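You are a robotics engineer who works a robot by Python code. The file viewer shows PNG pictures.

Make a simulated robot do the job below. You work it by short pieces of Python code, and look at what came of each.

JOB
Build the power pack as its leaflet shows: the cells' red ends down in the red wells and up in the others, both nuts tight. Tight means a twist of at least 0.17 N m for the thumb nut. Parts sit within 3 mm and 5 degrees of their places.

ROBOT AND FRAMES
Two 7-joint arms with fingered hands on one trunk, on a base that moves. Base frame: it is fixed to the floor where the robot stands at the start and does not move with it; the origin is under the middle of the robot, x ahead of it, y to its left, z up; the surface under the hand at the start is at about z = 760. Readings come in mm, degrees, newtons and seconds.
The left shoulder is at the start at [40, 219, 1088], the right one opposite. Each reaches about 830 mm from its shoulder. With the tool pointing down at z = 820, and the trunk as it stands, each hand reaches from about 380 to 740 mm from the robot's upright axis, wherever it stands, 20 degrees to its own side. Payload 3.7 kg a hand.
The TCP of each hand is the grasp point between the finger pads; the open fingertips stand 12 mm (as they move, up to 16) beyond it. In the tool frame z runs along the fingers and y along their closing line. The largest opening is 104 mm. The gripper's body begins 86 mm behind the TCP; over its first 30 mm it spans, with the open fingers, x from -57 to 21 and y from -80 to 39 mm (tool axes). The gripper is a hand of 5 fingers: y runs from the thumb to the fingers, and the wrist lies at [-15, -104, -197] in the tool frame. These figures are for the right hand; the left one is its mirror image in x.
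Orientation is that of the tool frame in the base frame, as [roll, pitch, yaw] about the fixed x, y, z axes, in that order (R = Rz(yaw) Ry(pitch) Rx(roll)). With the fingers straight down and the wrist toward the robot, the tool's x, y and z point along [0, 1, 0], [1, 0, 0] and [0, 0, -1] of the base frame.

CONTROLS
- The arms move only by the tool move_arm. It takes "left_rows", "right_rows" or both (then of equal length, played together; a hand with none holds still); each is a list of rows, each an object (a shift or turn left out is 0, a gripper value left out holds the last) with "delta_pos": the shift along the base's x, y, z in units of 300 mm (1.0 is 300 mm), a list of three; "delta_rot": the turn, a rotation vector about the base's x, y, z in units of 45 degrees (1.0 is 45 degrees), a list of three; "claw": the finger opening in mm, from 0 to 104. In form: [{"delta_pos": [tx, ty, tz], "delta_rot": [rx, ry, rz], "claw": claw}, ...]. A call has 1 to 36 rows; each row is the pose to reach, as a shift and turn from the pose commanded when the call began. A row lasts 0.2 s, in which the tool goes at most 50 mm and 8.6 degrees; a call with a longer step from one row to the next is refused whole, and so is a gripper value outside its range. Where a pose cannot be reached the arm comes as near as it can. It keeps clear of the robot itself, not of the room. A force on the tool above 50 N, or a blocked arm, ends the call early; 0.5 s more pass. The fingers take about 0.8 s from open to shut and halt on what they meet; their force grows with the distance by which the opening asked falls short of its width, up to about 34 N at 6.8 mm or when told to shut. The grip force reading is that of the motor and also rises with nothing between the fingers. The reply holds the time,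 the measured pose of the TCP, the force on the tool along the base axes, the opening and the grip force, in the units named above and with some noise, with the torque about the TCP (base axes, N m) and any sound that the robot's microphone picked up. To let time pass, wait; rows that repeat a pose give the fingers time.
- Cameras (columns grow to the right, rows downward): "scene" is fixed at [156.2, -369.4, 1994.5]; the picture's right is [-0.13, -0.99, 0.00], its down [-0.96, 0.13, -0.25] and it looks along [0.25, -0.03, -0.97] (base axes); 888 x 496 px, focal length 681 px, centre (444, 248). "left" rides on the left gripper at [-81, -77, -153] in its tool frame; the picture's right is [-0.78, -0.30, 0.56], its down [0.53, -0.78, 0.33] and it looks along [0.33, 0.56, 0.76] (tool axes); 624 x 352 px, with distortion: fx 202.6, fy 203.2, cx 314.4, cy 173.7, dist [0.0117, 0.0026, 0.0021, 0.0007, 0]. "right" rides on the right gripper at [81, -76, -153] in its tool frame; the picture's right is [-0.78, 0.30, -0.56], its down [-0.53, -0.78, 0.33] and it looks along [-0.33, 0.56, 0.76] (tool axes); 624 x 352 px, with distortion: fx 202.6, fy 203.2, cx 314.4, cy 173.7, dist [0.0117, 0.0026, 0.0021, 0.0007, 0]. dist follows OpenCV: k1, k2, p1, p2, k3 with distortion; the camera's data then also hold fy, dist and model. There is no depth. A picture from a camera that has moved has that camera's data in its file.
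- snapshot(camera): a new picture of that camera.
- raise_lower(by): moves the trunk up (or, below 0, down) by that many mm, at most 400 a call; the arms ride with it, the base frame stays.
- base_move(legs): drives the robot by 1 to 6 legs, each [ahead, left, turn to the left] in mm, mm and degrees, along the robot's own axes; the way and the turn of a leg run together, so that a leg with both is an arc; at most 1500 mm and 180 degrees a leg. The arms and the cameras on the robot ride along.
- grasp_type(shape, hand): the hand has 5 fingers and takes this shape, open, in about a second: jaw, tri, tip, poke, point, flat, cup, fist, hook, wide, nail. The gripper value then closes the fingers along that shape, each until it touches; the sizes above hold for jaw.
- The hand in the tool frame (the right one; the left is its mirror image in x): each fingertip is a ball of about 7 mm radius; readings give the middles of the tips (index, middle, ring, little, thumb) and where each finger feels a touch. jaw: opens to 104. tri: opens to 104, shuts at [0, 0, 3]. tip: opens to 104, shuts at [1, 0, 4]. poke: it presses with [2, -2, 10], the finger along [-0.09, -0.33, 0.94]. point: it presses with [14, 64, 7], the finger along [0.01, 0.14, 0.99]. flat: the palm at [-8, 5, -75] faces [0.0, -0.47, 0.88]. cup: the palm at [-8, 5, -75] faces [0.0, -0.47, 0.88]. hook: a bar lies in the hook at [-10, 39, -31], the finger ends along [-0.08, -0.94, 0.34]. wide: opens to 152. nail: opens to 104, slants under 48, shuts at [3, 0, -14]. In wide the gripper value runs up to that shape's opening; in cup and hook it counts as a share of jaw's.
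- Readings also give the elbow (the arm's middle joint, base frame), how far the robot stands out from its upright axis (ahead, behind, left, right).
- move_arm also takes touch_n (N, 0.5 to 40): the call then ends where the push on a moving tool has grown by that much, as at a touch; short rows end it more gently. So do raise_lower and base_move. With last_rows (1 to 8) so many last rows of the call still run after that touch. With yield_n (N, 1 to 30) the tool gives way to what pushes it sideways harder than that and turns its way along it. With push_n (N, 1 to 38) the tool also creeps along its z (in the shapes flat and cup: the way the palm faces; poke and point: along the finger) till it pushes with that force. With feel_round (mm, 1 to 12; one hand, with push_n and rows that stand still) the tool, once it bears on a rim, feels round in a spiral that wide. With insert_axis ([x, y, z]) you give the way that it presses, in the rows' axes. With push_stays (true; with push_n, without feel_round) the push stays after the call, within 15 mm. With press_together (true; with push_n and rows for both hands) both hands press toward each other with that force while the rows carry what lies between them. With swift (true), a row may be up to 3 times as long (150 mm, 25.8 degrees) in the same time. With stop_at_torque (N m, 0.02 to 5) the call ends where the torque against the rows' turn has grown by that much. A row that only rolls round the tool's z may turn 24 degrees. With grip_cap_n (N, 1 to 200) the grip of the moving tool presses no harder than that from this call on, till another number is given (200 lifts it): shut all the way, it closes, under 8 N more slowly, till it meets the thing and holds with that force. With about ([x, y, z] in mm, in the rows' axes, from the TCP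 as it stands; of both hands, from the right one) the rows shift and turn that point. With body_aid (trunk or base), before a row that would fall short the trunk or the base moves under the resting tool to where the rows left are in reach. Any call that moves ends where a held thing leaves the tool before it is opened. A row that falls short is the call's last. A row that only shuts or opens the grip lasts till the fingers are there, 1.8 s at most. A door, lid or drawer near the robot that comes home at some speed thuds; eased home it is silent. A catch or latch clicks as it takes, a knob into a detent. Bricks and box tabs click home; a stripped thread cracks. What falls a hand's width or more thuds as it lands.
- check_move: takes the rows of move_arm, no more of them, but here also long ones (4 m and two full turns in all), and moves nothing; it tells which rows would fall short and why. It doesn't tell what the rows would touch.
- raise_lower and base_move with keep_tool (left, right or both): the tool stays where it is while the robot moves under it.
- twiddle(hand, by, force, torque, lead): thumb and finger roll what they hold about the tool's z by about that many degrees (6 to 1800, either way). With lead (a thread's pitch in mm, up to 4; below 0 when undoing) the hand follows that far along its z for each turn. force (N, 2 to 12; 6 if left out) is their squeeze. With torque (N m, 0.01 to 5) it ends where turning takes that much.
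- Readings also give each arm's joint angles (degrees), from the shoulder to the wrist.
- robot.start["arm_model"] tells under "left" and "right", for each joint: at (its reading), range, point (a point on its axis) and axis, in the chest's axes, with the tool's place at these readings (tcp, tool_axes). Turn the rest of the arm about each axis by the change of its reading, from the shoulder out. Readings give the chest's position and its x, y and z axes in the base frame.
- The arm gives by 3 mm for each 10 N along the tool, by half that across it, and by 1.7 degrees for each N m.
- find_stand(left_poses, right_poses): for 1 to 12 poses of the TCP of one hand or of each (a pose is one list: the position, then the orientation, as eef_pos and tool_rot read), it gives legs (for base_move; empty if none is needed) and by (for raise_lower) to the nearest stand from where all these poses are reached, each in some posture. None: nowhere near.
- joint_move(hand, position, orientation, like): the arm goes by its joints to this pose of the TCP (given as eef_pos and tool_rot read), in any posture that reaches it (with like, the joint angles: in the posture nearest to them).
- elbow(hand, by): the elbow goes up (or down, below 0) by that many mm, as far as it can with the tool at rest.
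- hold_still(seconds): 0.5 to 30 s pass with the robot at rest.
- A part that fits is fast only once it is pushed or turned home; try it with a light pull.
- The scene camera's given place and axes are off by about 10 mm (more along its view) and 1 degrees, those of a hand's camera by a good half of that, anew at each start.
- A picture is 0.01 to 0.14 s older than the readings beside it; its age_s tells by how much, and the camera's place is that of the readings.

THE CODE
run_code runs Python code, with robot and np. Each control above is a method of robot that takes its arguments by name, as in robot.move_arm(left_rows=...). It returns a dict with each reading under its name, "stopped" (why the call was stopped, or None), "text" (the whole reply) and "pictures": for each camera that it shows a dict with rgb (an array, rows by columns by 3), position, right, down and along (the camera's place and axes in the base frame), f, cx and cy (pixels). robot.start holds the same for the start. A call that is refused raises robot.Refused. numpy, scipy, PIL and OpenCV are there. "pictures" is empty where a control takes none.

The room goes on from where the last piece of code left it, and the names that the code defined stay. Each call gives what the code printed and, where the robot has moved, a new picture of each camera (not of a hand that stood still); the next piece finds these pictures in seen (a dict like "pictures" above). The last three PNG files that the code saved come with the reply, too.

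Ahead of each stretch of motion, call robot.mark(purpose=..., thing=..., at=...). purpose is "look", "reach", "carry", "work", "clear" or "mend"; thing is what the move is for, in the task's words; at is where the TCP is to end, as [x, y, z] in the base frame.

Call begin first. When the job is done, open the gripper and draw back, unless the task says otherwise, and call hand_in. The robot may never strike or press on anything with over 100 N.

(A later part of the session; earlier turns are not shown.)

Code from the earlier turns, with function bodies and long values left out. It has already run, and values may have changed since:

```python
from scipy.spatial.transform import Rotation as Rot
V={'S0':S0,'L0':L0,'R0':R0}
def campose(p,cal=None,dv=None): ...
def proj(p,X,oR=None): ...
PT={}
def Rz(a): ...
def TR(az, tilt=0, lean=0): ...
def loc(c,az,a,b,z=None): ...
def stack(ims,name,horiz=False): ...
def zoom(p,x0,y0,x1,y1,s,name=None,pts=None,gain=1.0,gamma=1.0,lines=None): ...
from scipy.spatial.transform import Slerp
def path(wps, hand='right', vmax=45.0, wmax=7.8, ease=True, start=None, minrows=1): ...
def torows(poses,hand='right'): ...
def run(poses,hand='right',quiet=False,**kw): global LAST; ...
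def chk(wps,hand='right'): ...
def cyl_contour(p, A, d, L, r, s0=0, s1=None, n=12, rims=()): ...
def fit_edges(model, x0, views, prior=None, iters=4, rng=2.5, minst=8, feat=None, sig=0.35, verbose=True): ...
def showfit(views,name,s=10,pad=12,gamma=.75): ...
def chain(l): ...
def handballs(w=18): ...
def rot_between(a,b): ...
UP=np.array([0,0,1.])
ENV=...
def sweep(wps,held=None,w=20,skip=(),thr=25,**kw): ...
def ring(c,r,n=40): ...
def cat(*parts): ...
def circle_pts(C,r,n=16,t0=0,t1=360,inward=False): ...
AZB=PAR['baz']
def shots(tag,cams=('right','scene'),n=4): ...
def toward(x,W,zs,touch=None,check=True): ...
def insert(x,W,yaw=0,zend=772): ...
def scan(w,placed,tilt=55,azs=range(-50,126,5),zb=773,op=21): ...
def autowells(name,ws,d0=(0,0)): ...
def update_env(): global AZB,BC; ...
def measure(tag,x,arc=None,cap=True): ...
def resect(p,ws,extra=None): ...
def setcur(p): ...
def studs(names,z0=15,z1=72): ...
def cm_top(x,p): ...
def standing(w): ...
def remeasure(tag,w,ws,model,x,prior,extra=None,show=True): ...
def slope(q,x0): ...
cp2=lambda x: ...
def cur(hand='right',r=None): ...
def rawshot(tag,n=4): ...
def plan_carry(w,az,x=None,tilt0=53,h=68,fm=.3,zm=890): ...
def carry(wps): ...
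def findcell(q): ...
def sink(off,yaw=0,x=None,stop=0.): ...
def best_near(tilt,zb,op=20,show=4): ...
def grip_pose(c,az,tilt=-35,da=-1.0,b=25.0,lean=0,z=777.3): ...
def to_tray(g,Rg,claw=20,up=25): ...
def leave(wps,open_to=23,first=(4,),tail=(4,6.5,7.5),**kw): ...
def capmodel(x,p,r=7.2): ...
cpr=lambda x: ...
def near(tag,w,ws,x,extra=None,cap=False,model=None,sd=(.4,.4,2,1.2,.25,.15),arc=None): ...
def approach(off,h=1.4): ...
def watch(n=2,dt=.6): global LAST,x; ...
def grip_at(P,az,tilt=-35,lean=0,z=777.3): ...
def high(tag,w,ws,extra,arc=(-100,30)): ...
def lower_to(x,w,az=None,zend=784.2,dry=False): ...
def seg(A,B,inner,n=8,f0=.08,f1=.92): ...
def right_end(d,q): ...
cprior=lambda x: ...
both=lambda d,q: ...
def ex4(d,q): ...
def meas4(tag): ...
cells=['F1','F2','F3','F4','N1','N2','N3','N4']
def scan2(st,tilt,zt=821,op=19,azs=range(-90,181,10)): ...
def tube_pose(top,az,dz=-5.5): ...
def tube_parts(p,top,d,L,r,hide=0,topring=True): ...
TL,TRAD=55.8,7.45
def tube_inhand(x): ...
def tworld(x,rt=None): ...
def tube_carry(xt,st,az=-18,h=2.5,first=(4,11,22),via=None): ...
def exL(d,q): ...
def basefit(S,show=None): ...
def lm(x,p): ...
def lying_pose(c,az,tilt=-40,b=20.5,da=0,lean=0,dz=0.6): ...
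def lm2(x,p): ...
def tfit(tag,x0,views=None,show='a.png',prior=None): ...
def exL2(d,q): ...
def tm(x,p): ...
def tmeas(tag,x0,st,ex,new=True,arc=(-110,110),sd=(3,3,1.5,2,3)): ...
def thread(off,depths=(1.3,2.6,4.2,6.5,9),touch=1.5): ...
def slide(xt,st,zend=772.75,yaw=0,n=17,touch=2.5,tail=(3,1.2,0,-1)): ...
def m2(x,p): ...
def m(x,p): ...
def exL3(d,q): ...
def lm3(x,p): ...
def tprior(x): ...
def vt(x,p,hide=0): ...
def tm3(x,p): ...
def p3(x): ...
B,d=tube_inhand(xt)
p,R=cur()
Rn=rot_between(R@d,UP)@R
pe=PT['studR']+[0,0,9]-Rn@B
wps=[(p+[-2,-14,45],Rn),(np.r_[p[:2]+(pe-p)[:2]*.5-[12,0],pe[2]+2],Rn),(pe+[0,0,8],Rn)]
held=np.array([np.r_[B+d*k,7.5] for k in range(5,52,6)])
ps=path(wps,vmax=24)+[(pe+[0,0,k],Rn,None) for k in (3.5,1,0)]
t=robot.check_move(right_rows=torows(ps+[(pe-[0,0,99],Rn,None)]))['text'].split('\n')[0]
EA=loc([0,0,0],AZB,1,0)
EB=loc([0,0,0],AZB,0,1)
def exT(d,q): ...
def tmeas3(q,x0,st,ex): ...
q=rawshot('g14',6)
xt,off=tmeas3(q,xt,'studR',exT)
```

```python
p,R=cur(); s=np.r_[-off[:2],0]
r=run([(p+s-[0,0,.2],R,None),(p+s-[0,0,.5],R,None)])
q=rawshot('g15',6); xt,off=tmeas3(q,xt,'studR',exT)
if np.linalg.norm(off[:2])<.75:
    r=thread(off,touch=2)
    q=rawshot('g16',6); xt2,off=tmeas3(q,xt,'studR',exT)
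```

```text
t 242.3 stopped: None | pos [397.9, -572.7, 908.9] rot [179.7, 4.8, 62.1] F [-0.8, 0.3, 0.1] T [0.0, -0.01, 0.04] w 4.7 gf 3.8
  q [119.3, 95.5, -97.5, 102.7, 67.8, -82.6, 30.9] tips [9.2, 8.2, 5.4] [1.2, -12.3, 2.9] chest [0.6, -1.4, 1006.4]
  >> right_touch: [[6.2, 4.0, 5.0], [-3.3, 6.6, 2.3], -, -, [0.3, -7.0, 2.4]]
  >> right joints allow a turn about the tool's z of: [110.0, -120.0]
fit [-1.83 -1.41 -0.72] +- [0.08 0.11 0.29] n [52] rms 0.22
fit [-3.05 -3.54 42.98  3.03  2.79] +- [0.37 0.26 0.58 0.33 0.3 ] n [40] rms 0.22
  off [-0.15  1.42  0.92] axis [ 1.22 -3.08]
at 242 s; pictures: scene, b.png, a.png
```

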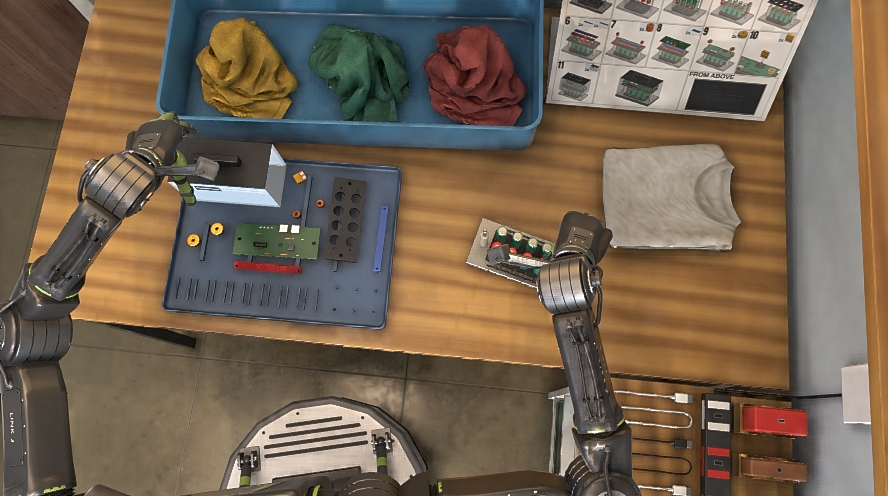

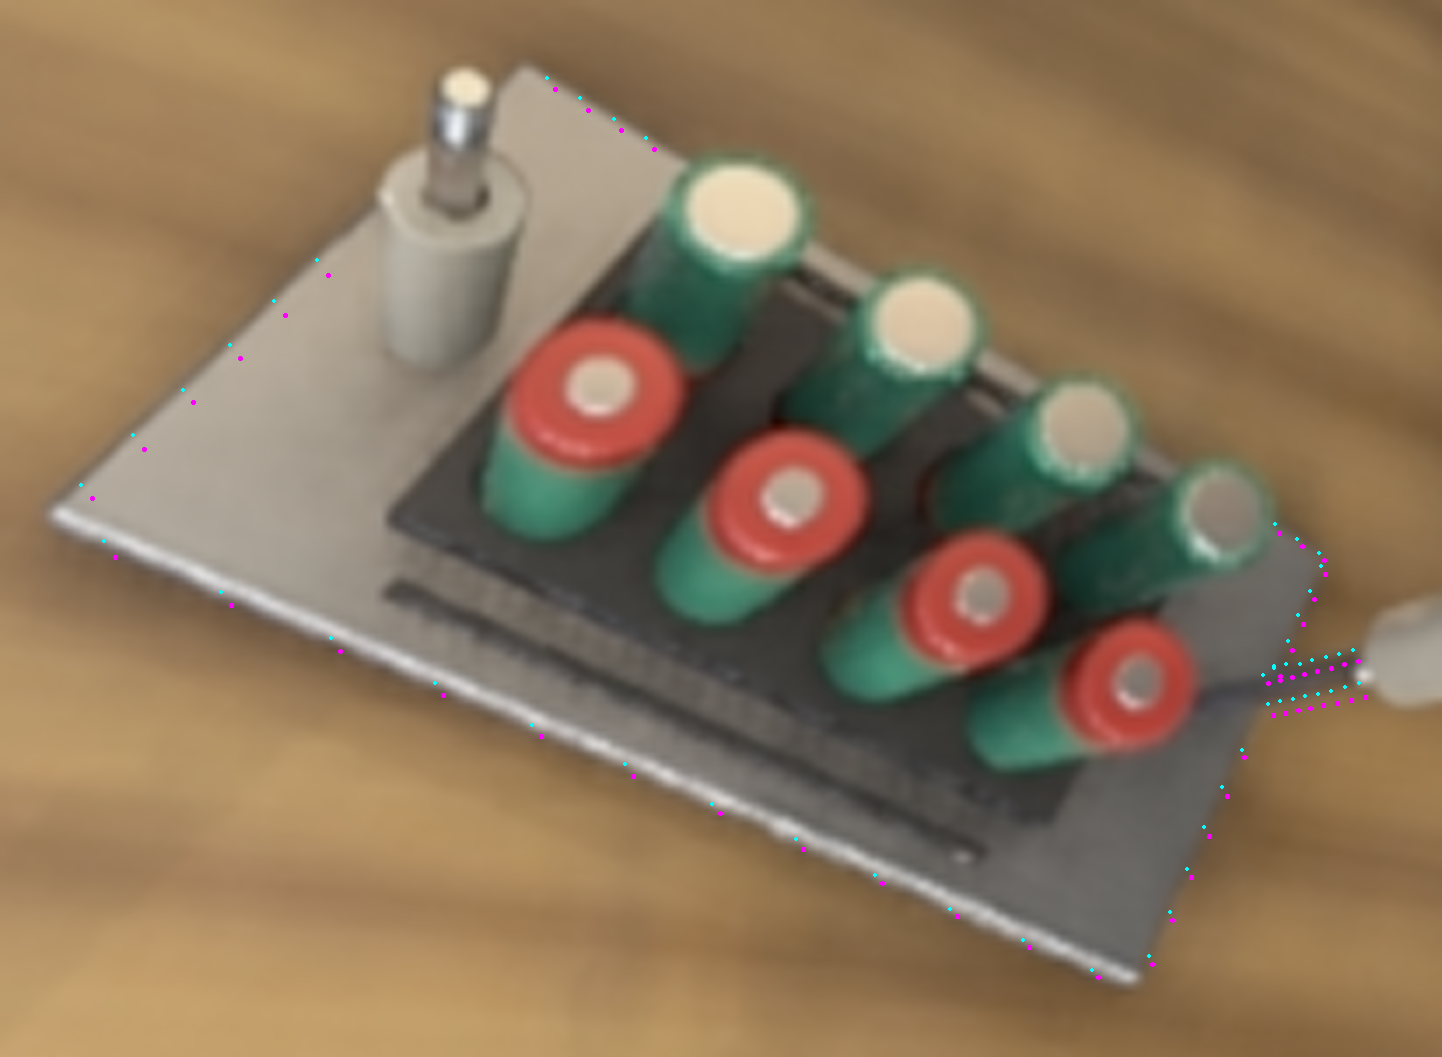

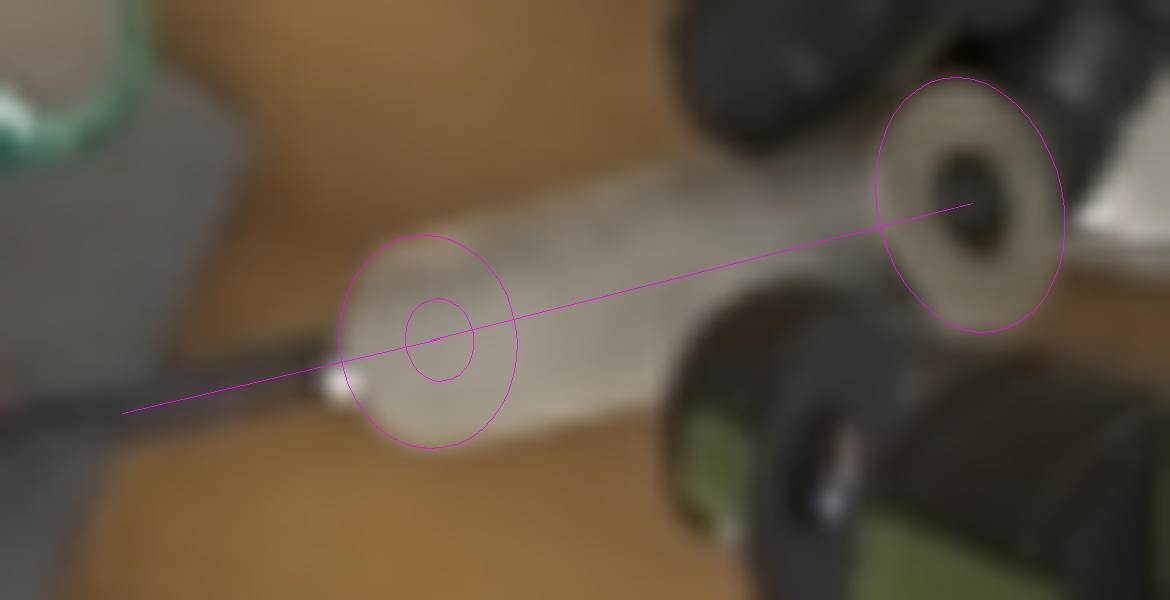

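```python
p,R=cur(); s=np.array([-0.8,2.0,0])
r=run([(p+s*.6-[0,0,.5],R,None),(p+s-[0,0,1.3],R,None)]+[(p+s-[0,0,z],R,None) for z in (2.4,3.8,5.5,8,11)],touch_n=2)
q=rawshot('g16',6); xt2,off=tmeas3(q,xt,'studR',lambda d,q:exT(d,q)[:-1]+[cyl_contour(q,PT['studRb']+d,UP,90,2.9,42,60,6)])
```

```text
t 244.0 stopped: None | pos [396.1, -570.5, 899.4] rot [179.7, 4.8, 62.1] F [0.3, -0.1, -0.6] T [0.0, -0.01, 0.0] w 4.8 gf 4.0
  q [118.2, 96.3, -98.1, 104.0, 67.2, -81.3, 32.0] tips [9.2, 8.2, 5.4] [1.2, -12.3, 2.9] chest [0.7, -1.5, 1006.4]
  >> right_touch: [[5.4, 4.6, 5.7], [-3.9, 6.0, 4.2], -, -, [-0.1, -7.3, 2.5]]
  >> right joints allow a turn about the tool's z of: [120.0, -120.0]
fit [-1.74 -1.62 -0.62] +- [0.08 0.11 0.28] n [48] rms 0.24
fit [-5.2  -2.26 42.6   5.83  1.07] +- [0.39 0.26 0.62 0.3  0.28] n [40] rms 0.2
  off [-1.03  1.49 -9.24] axis [0.96 0.21]
at 244 s; pictures: scene, right, b.png, a.png
```

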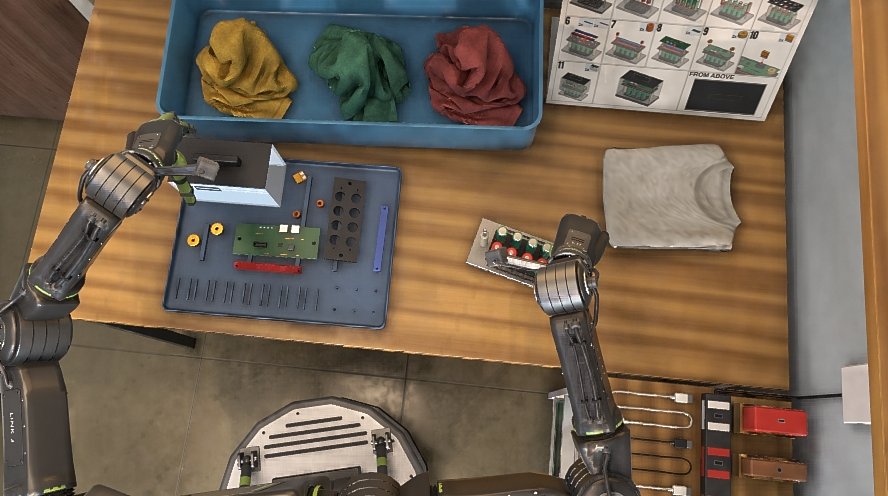

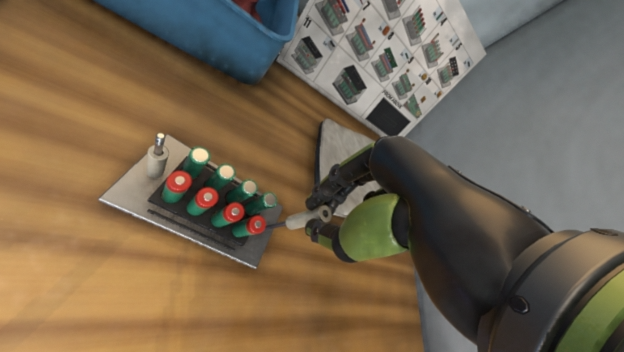

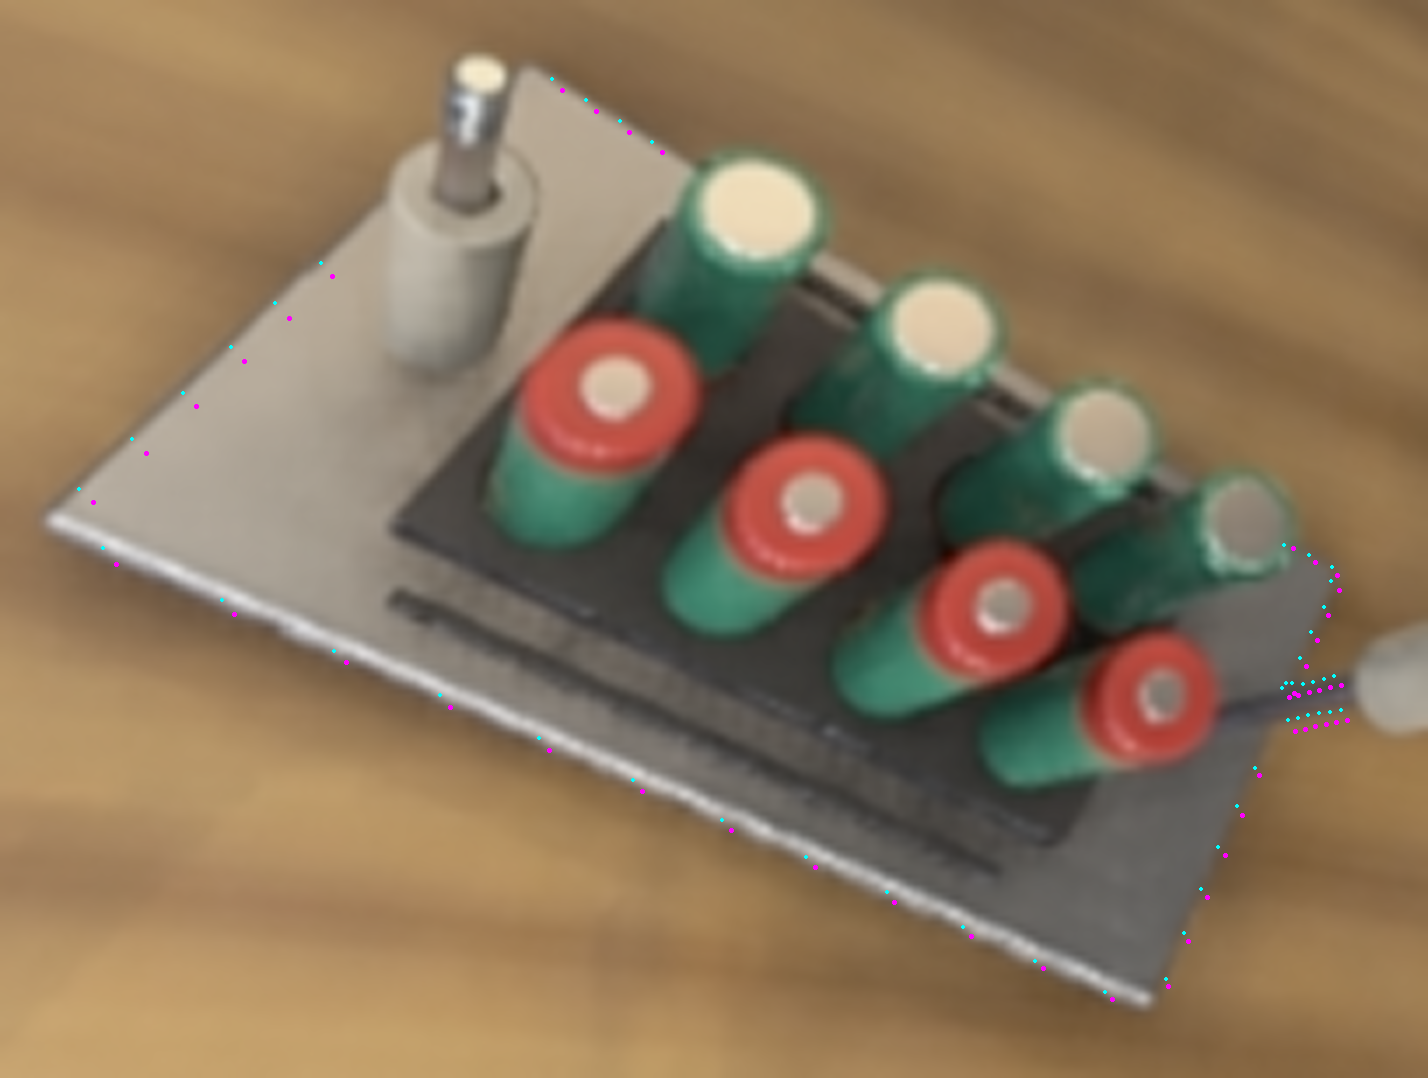

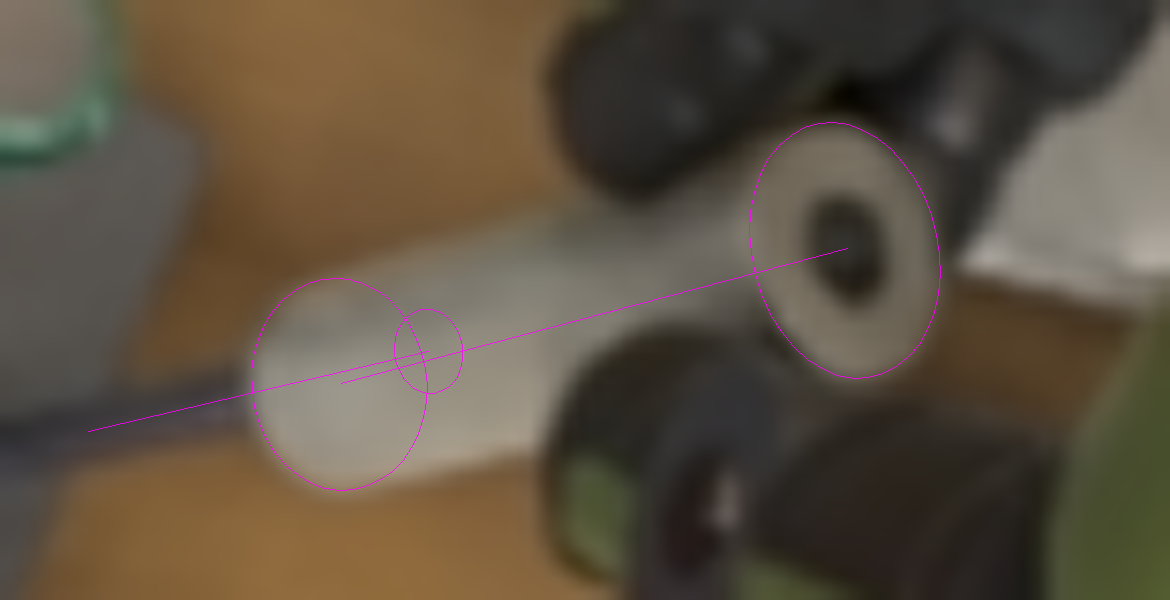

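```python
xt3=xt2+[-1.0,0.9,1.7,0,0]; print(tworld(xt3)[0]-PT['studR'])
r=slide(xt3,'studR',n=16,tail=(3.5,1.8,0.6,-0.4))
```

```text
[ -0.61   0.32 -11.02]
{'studR': -4.8, 'F4': 10.7, 'N4': 8.4}
t 246.7 stopped: stopped in row 11 (right hand): the force on the tool changed by as much as was asked; the commanded pose now lies on the row's line, as far along as the tool got | pos [396.2, -570.9, 856.7] rot [179.6, 4.8, 62.1] F [0.4, 0.3, -0.3] T [0.02, -0.03, 0.0] w 5.6 gf 3.3
  q [113.6, 98.4, -101.3, 105.7, 64.9, -74.2, 34.7] tips [9.8, 6.9, 5.1] [-0.2, -12.4, 3.2] chest [0.7, -1.3, 1006.4]
  >> right_touch: [[5.0, 4.4, 4.4], [-3.9, 5.1, 3.1], -, -, [0.3, -6.7, 3.6]]
  >> right joints allow a turn about the tool's z of: [150.0, -130.0]
  >> stopped in row 11 (right hand): the force on the tool changed by as much as was asked; the commanded pose now lies on the row's line, as far along as the tool got
bottom 808.125353961738
at 247 s; pictures: scene, right
```

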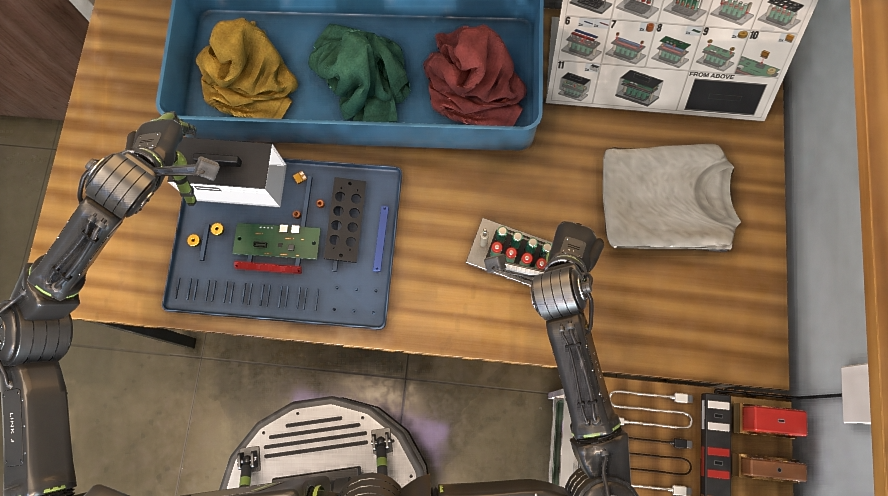

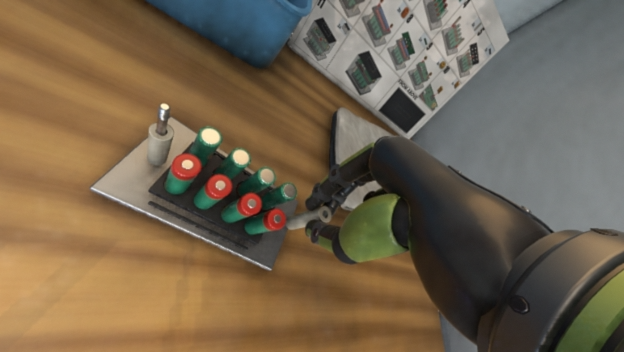

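```python
q=rawshot('g17',6); resect(q,[],lambda d,q:exT(d,q)[:1]+exT(d,q)[3:6]); setcur(q)
x=fit_edges(tm3,xt2,[q],p3,iters=5,rng=2.5,minst=3); B,d=tworld(x+[-1,.9,1.7,0,0]); print('  off',B-PT['studR'],'axis',np.degrees(d[:2]),'grip off',B+d*44-PT['studR'])
zoom(q,250,185,350,255,11,'a.png',gamma=.8,lines=[[PT['studRb'],PT['studR']],ring(PT['studR'],2.9)])
```

```text
fit [-0.84 -1.47 -1.25] +- [0.12 0.1  0.27] n [28] rms 0.32
fit [-4.89 -2.65 42.95  5.21  0.99] +- [0.39 0.26 0.61 0.31 0.29] n [39] rms 0.25
  off [ -1.     0.82 -53.98] axis [ 0.63 -0.28] grip off [-0.52  0.6  -9.98]
at 247 s; pictures: a.png
```

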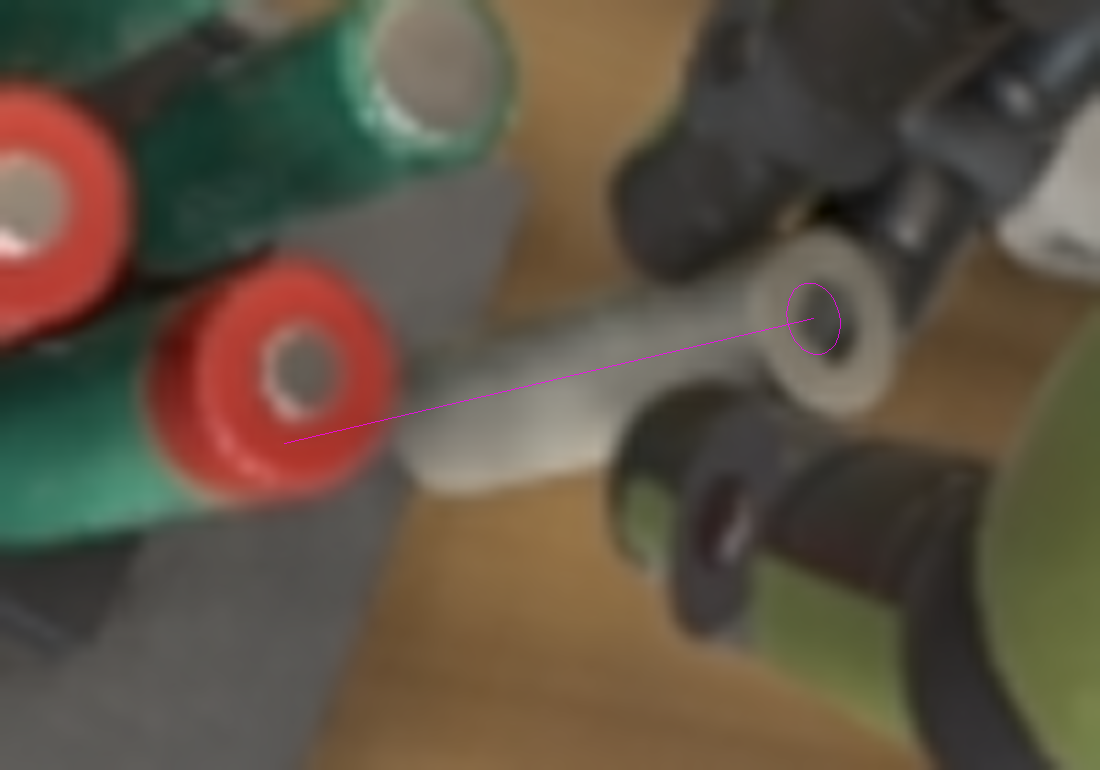

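```python
p,R=cur(); s=np.array([1.0,-0.7,0]); H=B[2]-772.75; print(H)
r=run([(p+s-[0,0,.5],R,None)]+[(p+s*1.2-[0,0,z],R,None) for z in list(np.linspace(3.5,H-3.5,7))+[H-1.5,H-.3,H+.7]],touch_n=3.5)
print('bottom',tworld(x+[-1,.9,1.7,0,0])[0][2])
```

```text
36.06379545755726
t 249.6 stopped: stopped in row 11 (right hand): the force on the tool changed by as much as was asked; the commanded pose now lies on the row's line, as far along as the tool got | pos [397.2, -572.3, 822.8] rot [179.6, 4.7, 62.1] F [-2.2, 3.7, 1.6] T [0.04, 0.03, -0.01] w 5.8 gf 4.2
  q [109.8, 99.1, -104.5, 105.9, 62.5, -67.7, 37.3] tips [8.8, 7.0, 4.2] [0.0, -14.1, 3.2] chest [0.6, -1.9, 1007.9]
  >> right_touch: [[5.9, 3.2, 4.9], [-4.1, 3.8, 3.5], -, -, [0.4, -8.6, 3.2]]
  >> right joints allow a turn about the tool's z of: [160.0, -160.0]
  >> stopped in row 11 (right hand): the force on the tool changed by as much as was asked; the commanded pose now lies on the row's line, as far along as the tool got
bottom 772.8145985478327
at 250 s; pictures: scene, right
```

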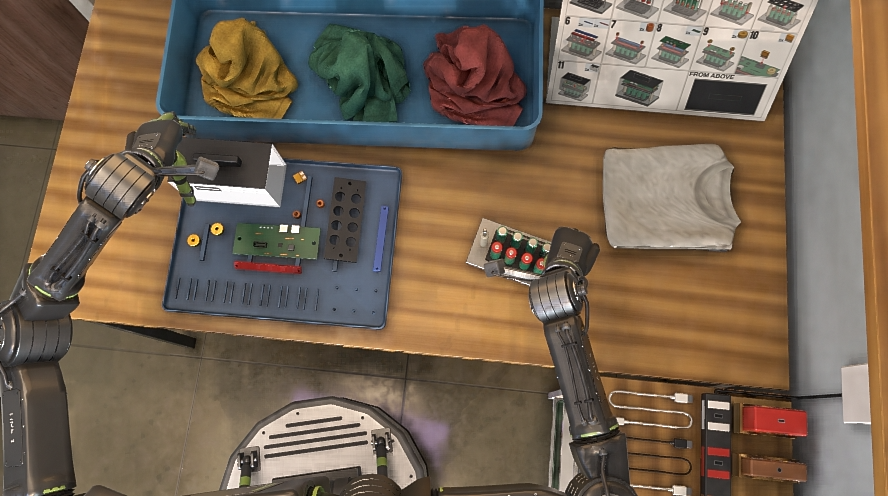

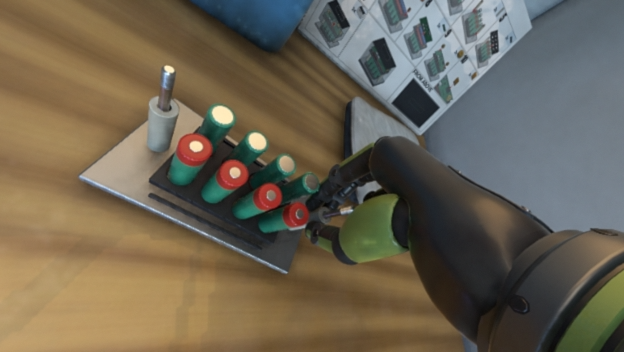

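```python
ENV['tubeR']=('c',PT['studR'],7.5,829)
S=shots('p0',('scene',),n=10)[0]
a=zoom(V['Rf5'],315,70,460,140,9,gamma=.6); b=zoom(V['Lg1'],485,135,624,300,6,gamma=.6); c=zoom(S,315,170,375,275,9,gamma=.6)
a.save('a.png'); stack([b,c],'b.png',True)
print({k:PT[k] for k in PT if k.startswith('pl')})
```

```text
{'plF': array([ 612.93, -215.82,  779.88]), 'plN': array([ 476.13, -185.54,  779.79]), 'plNL': array([ 474.35, -154.8 ,  780.86]), 'plNR': array([ 461.93, -211.91,  773.01]), 'plFL': array([ 627.5 , -189.62,  784.63]), 'plFR': array([ 614.58, -245.81,  774.56])}
at 250 s; pictures: a.png, b.png
```

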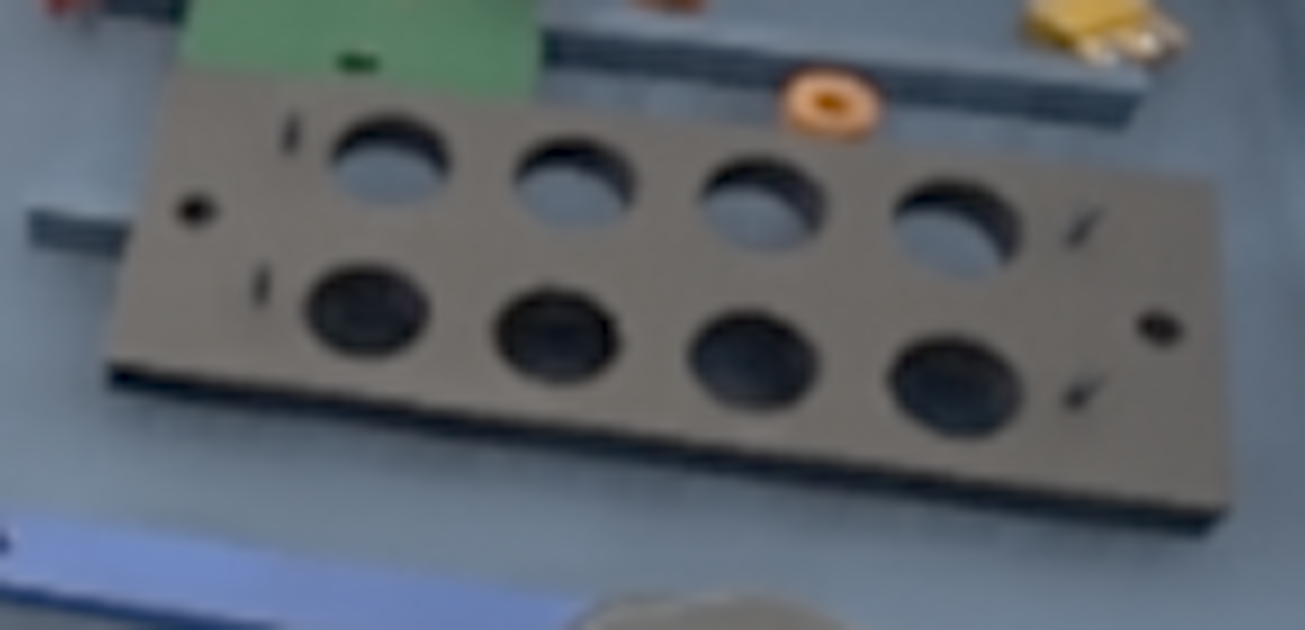

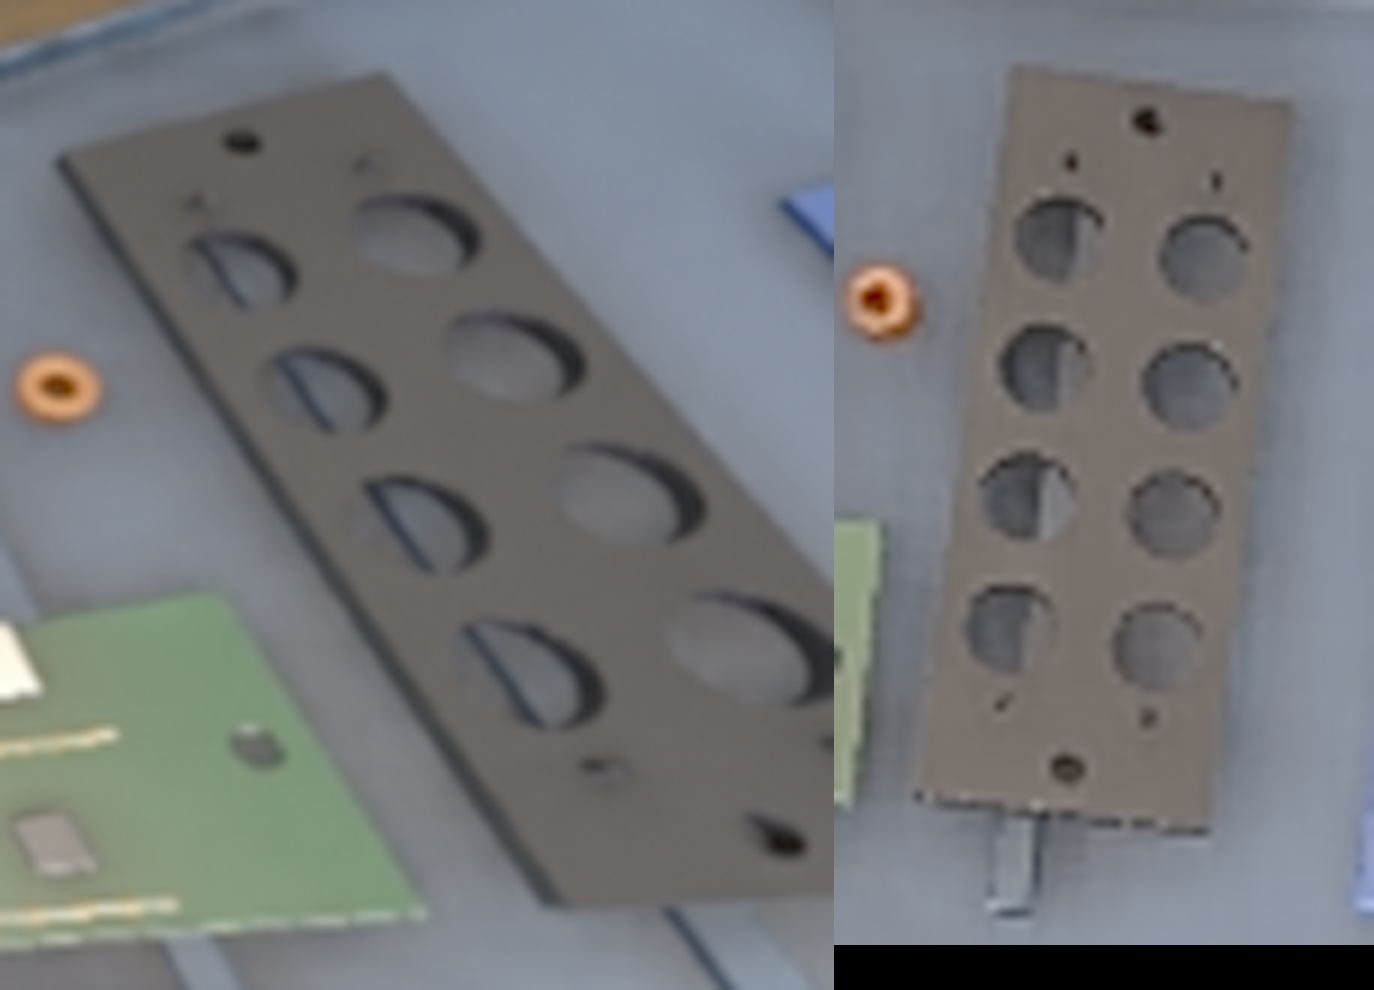

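```python
def Rpl(x): return Rz(x[3])@Rot.from_euler('xy',[x[4],x[5]],degrees=True).as_matrix()   # u along the length, v to its left; roll about u, pitch about v
def xf(c,R,parts):
    X,I,T=cat(*parts); return c+X@R.T,c+I@R.T,T@R.T
PD=dict(L=157.,W=59.,r=9.8,rs=3.6,t=8.)
def plate_parts(D,o_loc,holes=True,hs=None,sides=(0,1,2,3),n=10):
    L,W,t=D['L']/2,D['W']/2,D['t']; parts=[]
    if holes:
        for u in (-42,-14,14,42):
            for v in (-15,15):
                if hs is None or (u,v) in hs: parts.append(circle_pts(np.array([u,v,0.]),D['r'],n))
        for u in (-70,70):
            if hs is None or (u,0) in hs: parts.append(circle_pts(np.array([u,0,0.]),D['rs'],8))
    C=[np.array(a,float) for a in ((-L,-W,0),(L,-W,0),(L,W,0),(-L,W,0))]
    for k in sides:
        A,B=C[k],C[(k+1)%4]; mid=(A+B)/2; nr=mid/np.linalg.norm(mid); parts.append(seg(A,B,-5*nr,12 if k%2==0 else 6))
        if (o_loc-mid)@nr>0.35*np.linalg.norm(o_loc-mid): parts.append(seg(A-[0,0,t],B-[0,0,t],[0,0,4],12 if k%2==0 else 6))
    return parts
def plm(x,p,D=None,**kw):
    R=Rpl(x); c=np.array(x[:3]); return xf(c,R,plate_parts(D or PD,(campose(p)[0]-c)@R,**kw))
x0=np.r_[(PT['plF']+PT['plN'])/2,-12.5,9.5,0]
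res={}
for k in ('Rf4','Rf5','Rg1','Rf3','RtB','Lg1','Sp0'):
    def m(x,p): return plm(x[:6],p,dict(L=x[6],W=x[7],r=x[8],rs=x[9],t=x[10]))
    y0=np.r_[x0,157,59,9.8,3.6,8]
    y=fit_edges(m,y0,[V[k]],lambda x:(x-y0)/[3,3,2,2,3,1,3,3,1,1,3],iters=7,rng=3.5,minst=5,verbose=False); res[k]=y; print(k,np.round(y,2))
showfit([V['Rf5']],'a.png'); showfit([V['Rf3']],'b.png')
```

```text
Rf4 [ 544.36 -200.97  777.29  -12.77   11.26   -0.04  157.91   60.59    9.37    2.87    0.08]
Rf5 [ 544.05 -201.18  777.93  -12.69   11.39    0.    158.17   60.75    9.36    2.99    0.1 ]
Rg1 [ 544.44 -200.5   777.12  -12.66   11.59    0.02  157.84   60.44    9.27    2.79    0.15]
Rf3 [ 542.02 -202.11  778.13  -12.65   12.11   -0.12  158.08   59.91    9.62    3.46    0.06]
RtB [ 542.78 -199.84  779.13  -12.74   11.51    0.05  158.95   59.12    9.24    3.46    7.99]
Traceback (most recent call last):
  File "code161", line 25, in <module>
    y=fit_edges(m,y0,[V[k]],lambda x:(x-y0)/[3,3,2,2,3,1,3,3,1,1,3],iters=7,rng=3.5,minst=5,verbose=False); res[k]=y; print(k,np.round(y,2))
  File "code19", line 50, in fit_edges
    s=least_squares(f,x,diff_step=None,x_scale=1.0); x=s.x
  File "code19", line 47, in f
    r=[((proj(p,model(x,p)[0])-m[0])*m[1]).sum(1)[m[2]]/sig for p,m in zip(views,M)]
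         ~~~~~~~~~~~~~~~~~~~~~^~~~~
ValueError: operands could not be broadcast together with shapes (132,2) (144,2)
at 250 s; pictures: none, as the robot has not moved
```

```python
PD=dict(L=158.,W=60.,r=9.5,rs=3.5,t=8.)
def plm(x,p,D=None,**kw):
    R=Rpl(x); c=np.array(x[:3]); return xf(c,R,plate_parts(D or PD,np.array([0,0,100.]),**kw))
for k in ('Lg1','Sp0','Rf5'):
    y0=np.array([544,-201,778.3,-12.7,11.5,0]); y=fit_edges(plm,y0,[V[k]],lambda x:(x-y0)/[3,3,.7,2,.3,.1],iters=6,rng=3,minst=5,verbose=False); print(k,np.round(y,2))
q=V['Rg16']; S=V['Sp0']
for w in cells:
    c=np.r_[PT['w'+w][:2],837.3 if w[0]=='N' else 837.5]
    y=fit_edges(lambda x,p:circle_pts(c+[x[0],x[1],0],7.0 if w[0]=='F' else 3.4,14),[0,0],[q],None,iters=5,rng=3,verbose=False)
    print(w,'a,b',round(float(y@EA[:2]),1),round(float(y@EB[:2]),1),end=' | ')
zoom(q,140,125,300,245,8,'a.png',gamma=.8,lines=[ring(np.r_[PT['w'+w][:2],837.3],9) for w in cells])
q=V['Rf3']; y=res['Rf3']; R=Rpl(y); c=y[:3]
L=[[c+R@(np.array([u,v,-dz])+r*np.array([np.cos(t),np.sin(t),0])) for t in np.linspace(0,6.3,40)] for (u,v,r) in ((-42,-15,9.5),(-14,-15,9.5),(-70,0,3.5)) for dz in (0,4,8)]
zoom(q,60,10,205,130,9,'b.png',gamma=.5,lines=L)
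```

```text
Lg1 [ 544.27 -203.03  778.35  -12.68   11.73   -0.01]
Sp0 [ 544.61 -200.78  778.42  -12.65   11.49   -0.01]
Rf5 [ 543.99 -201.35  778.01  -12.68   11.58    0.01]
F1 a,b -0.3 0.4 | F2 a,b 0.2 0.1 | F3 a,b 0.5 -1.1 | F4 a,b -1.4 -1.2 | N1 a,b 0.2 0.4 | N2 a,b -0.8 -0.4 | N3 a,b 0.2 -0.3 | N4 a,b -0.8 -0.7 |
at 250 s; pictures: a.png, b.png
```

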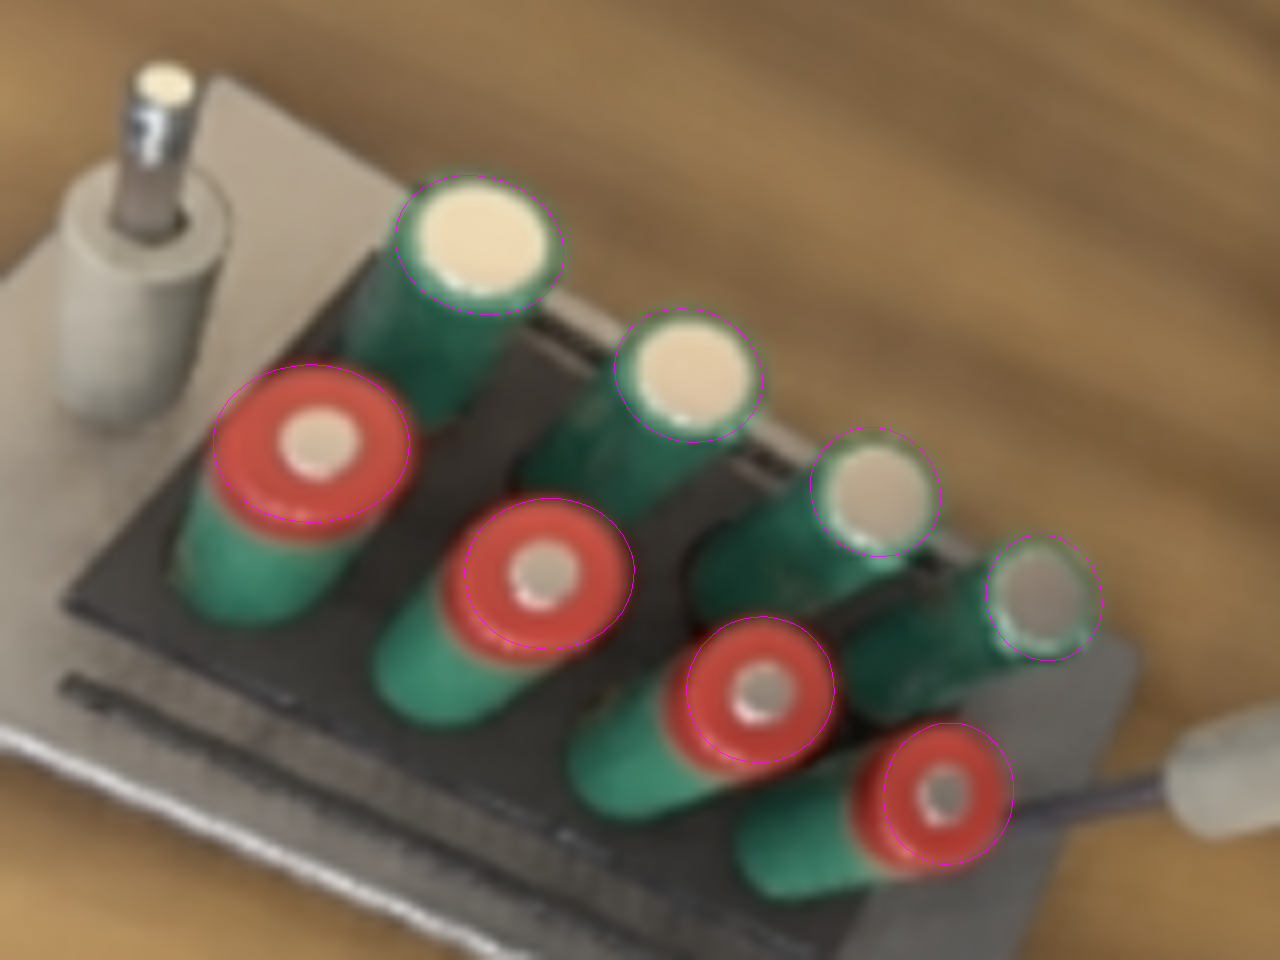

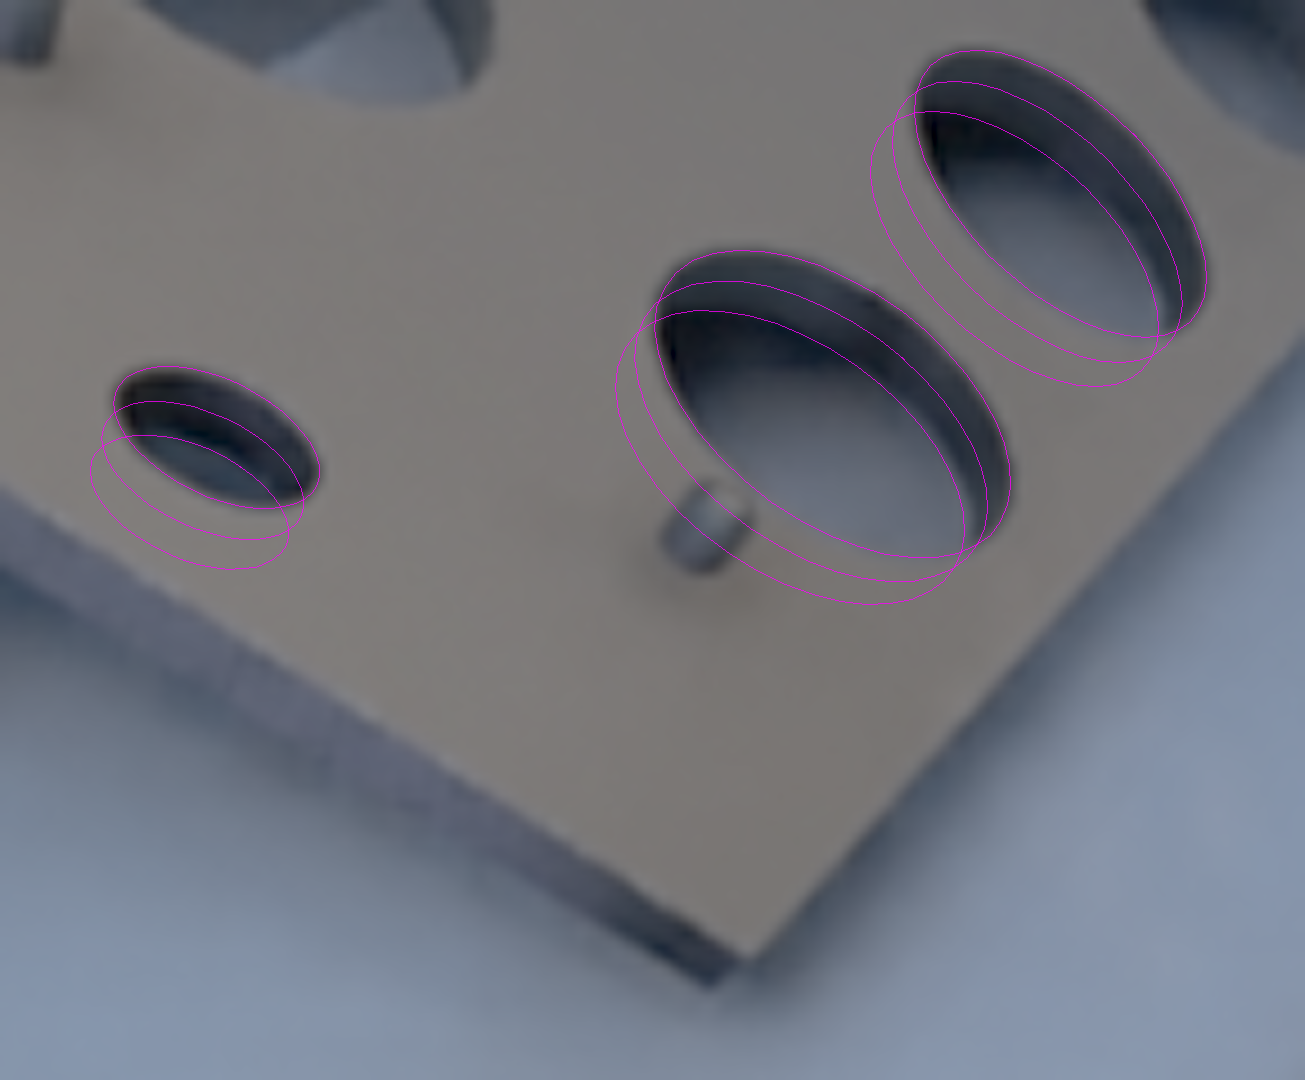

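```python
xp=np.array([544.3,-201.0,778.3,-12.68,11.55,0])
def tri_balls(w):
    h=(w-18)/2; H=[]
    for x in (8,-9.5): H+=chain([((x,16+h,4),7),((x,27.5+h*.85,-8.5),7),((x,38+h*.4,-29),8.5),((x-3,33,-72),11)])
    H+=chain([((0,-17.5-h,3),7.5),((0,-25.5-h*.7,-17),10),((0,-34-h*.35,-47),14),((0,-32,-65),20),((0,-28,-95),18)])
    H+=chain([((-25,-7,-55),7),((-26,4,-39),7.5),((-28,27,-36),8.5),((-30,30,-80),10)])+chain([((-37,-8,-61),7),((-40,0,-46),7),((-44,20,-48),8),((-46,22,-86),10)])
    for x in (3,-18,-38): H+=chain([((x,22,-88),19),((x,-35,-135),22)])
    H+=chain([((-15,-50,-150),42),((-15,-104,-197),48)])+chain([((81,-76,-153),26),((20,-100,-190),14)])
    return np.array(H)
tip_balls=handballs; handballs=tri_balls
def plate_grip(xp,lean=8.3,wt=-0.6):
    Rp=Rpl(xp); R=TR(xp[3]+90,0,lean); th=np.array(xp[:3])+Rp@np.array([0,-36.2,wt])   # thumb's middle when it touches
    return th-R@np.array([-0.3,-36.2,3.0]),R
g,Rg=plate_grip(xp); Rp=Rpl(xp); print(g,'finger middle in plate frame',(g+Rg@np.array([0,35.8,4.2])-xp[:3])@Rp,'thumb z',(g+Rg@np.array([0,-40,3]))[2])
p,R=cur(); sl=Slerp([0,1],Rot.from_matrix([R,Rg]))
wps=[(p+[0,0,50],R,26),(np.r_[p[:2]+(g-p)[:2]*.06,893],sl(.08).as_matrix(),30),(np.r_[p[:2]+(g-p)[:2]*.5,890],sl(.6).as_matrix(),68),(g+[0,0,48],Rg,68),(g+[0,0,32],Rg,68)]
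sweep(wps,w=40,skip=('tubeR',)); t=chk(wps+[(g,Rg,68)]); assert t.startswith('every')
robot.mark(purpose='reach',thing='top plate',at=[float(v) for v in g])
r=leave(wps,open_to=26,first=(4,12)); print(r['right_fingertips'])
q=rawshot('p1'); zoom(q,170,60,400,330,4,'a.png',gamma=.6,lines=[[xp[:3]+Rp@np.array([a*79,b*30,0]) for a,b in ((1,1),(1,-1),(-1,-1),(-1,1),(1,1))]])
S=shots('p1',('scene',))[0]; print(basefit(S)); zoom(S,460,210,580,305,9,'b.png',gamma=.8)
```

```text
[ 544.02 -200.89  778.66] finger middle in plate frame [-0.3  35.62 -5.88] thumb z 769.9155234805389
clear {'studR': (14.7, 0.01), 'F4': (8.6, 0.03), 'N4': (14.5, 0.01), 'studL': (18.3, 0.38), 'tray': (12.1, 1.0)} rows 17
every row is in reach
t 254.8 stopped: None | pos [544.5, -200.0, 803.2] rot [171.6, -0.2, 167.4] F [0.1, -0.2, 0.3] T [0.0, -0.03, 0.02] w 68.6 gf 0.1
  q [90.5, 49.9, -94.7, 77.6, 130.4, -59.5, -62.1] tips [9.7, 41.2, 4.4] [0.1, -41.7, 3.0] chest [2.3, -1.1, 1006.3]
  >> right joints allow a turn about the tool's z of: [40.0, -110.0]
[[9.7, 41.2, 4.4], [-6.9, 40.5, 3.6], [-24.7, -6.8, -56.0], [-36.1, -8.5, -61.9], [0.1, -41.7, 3.0]]
fit [-0.06  0.19 -0.07] +- [0.19 0.17 0.21] n [33] rms 0.24
[-0.06  0.19 -0.07]
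at 255 s; pictures: scene, right, a.png, b.png
```

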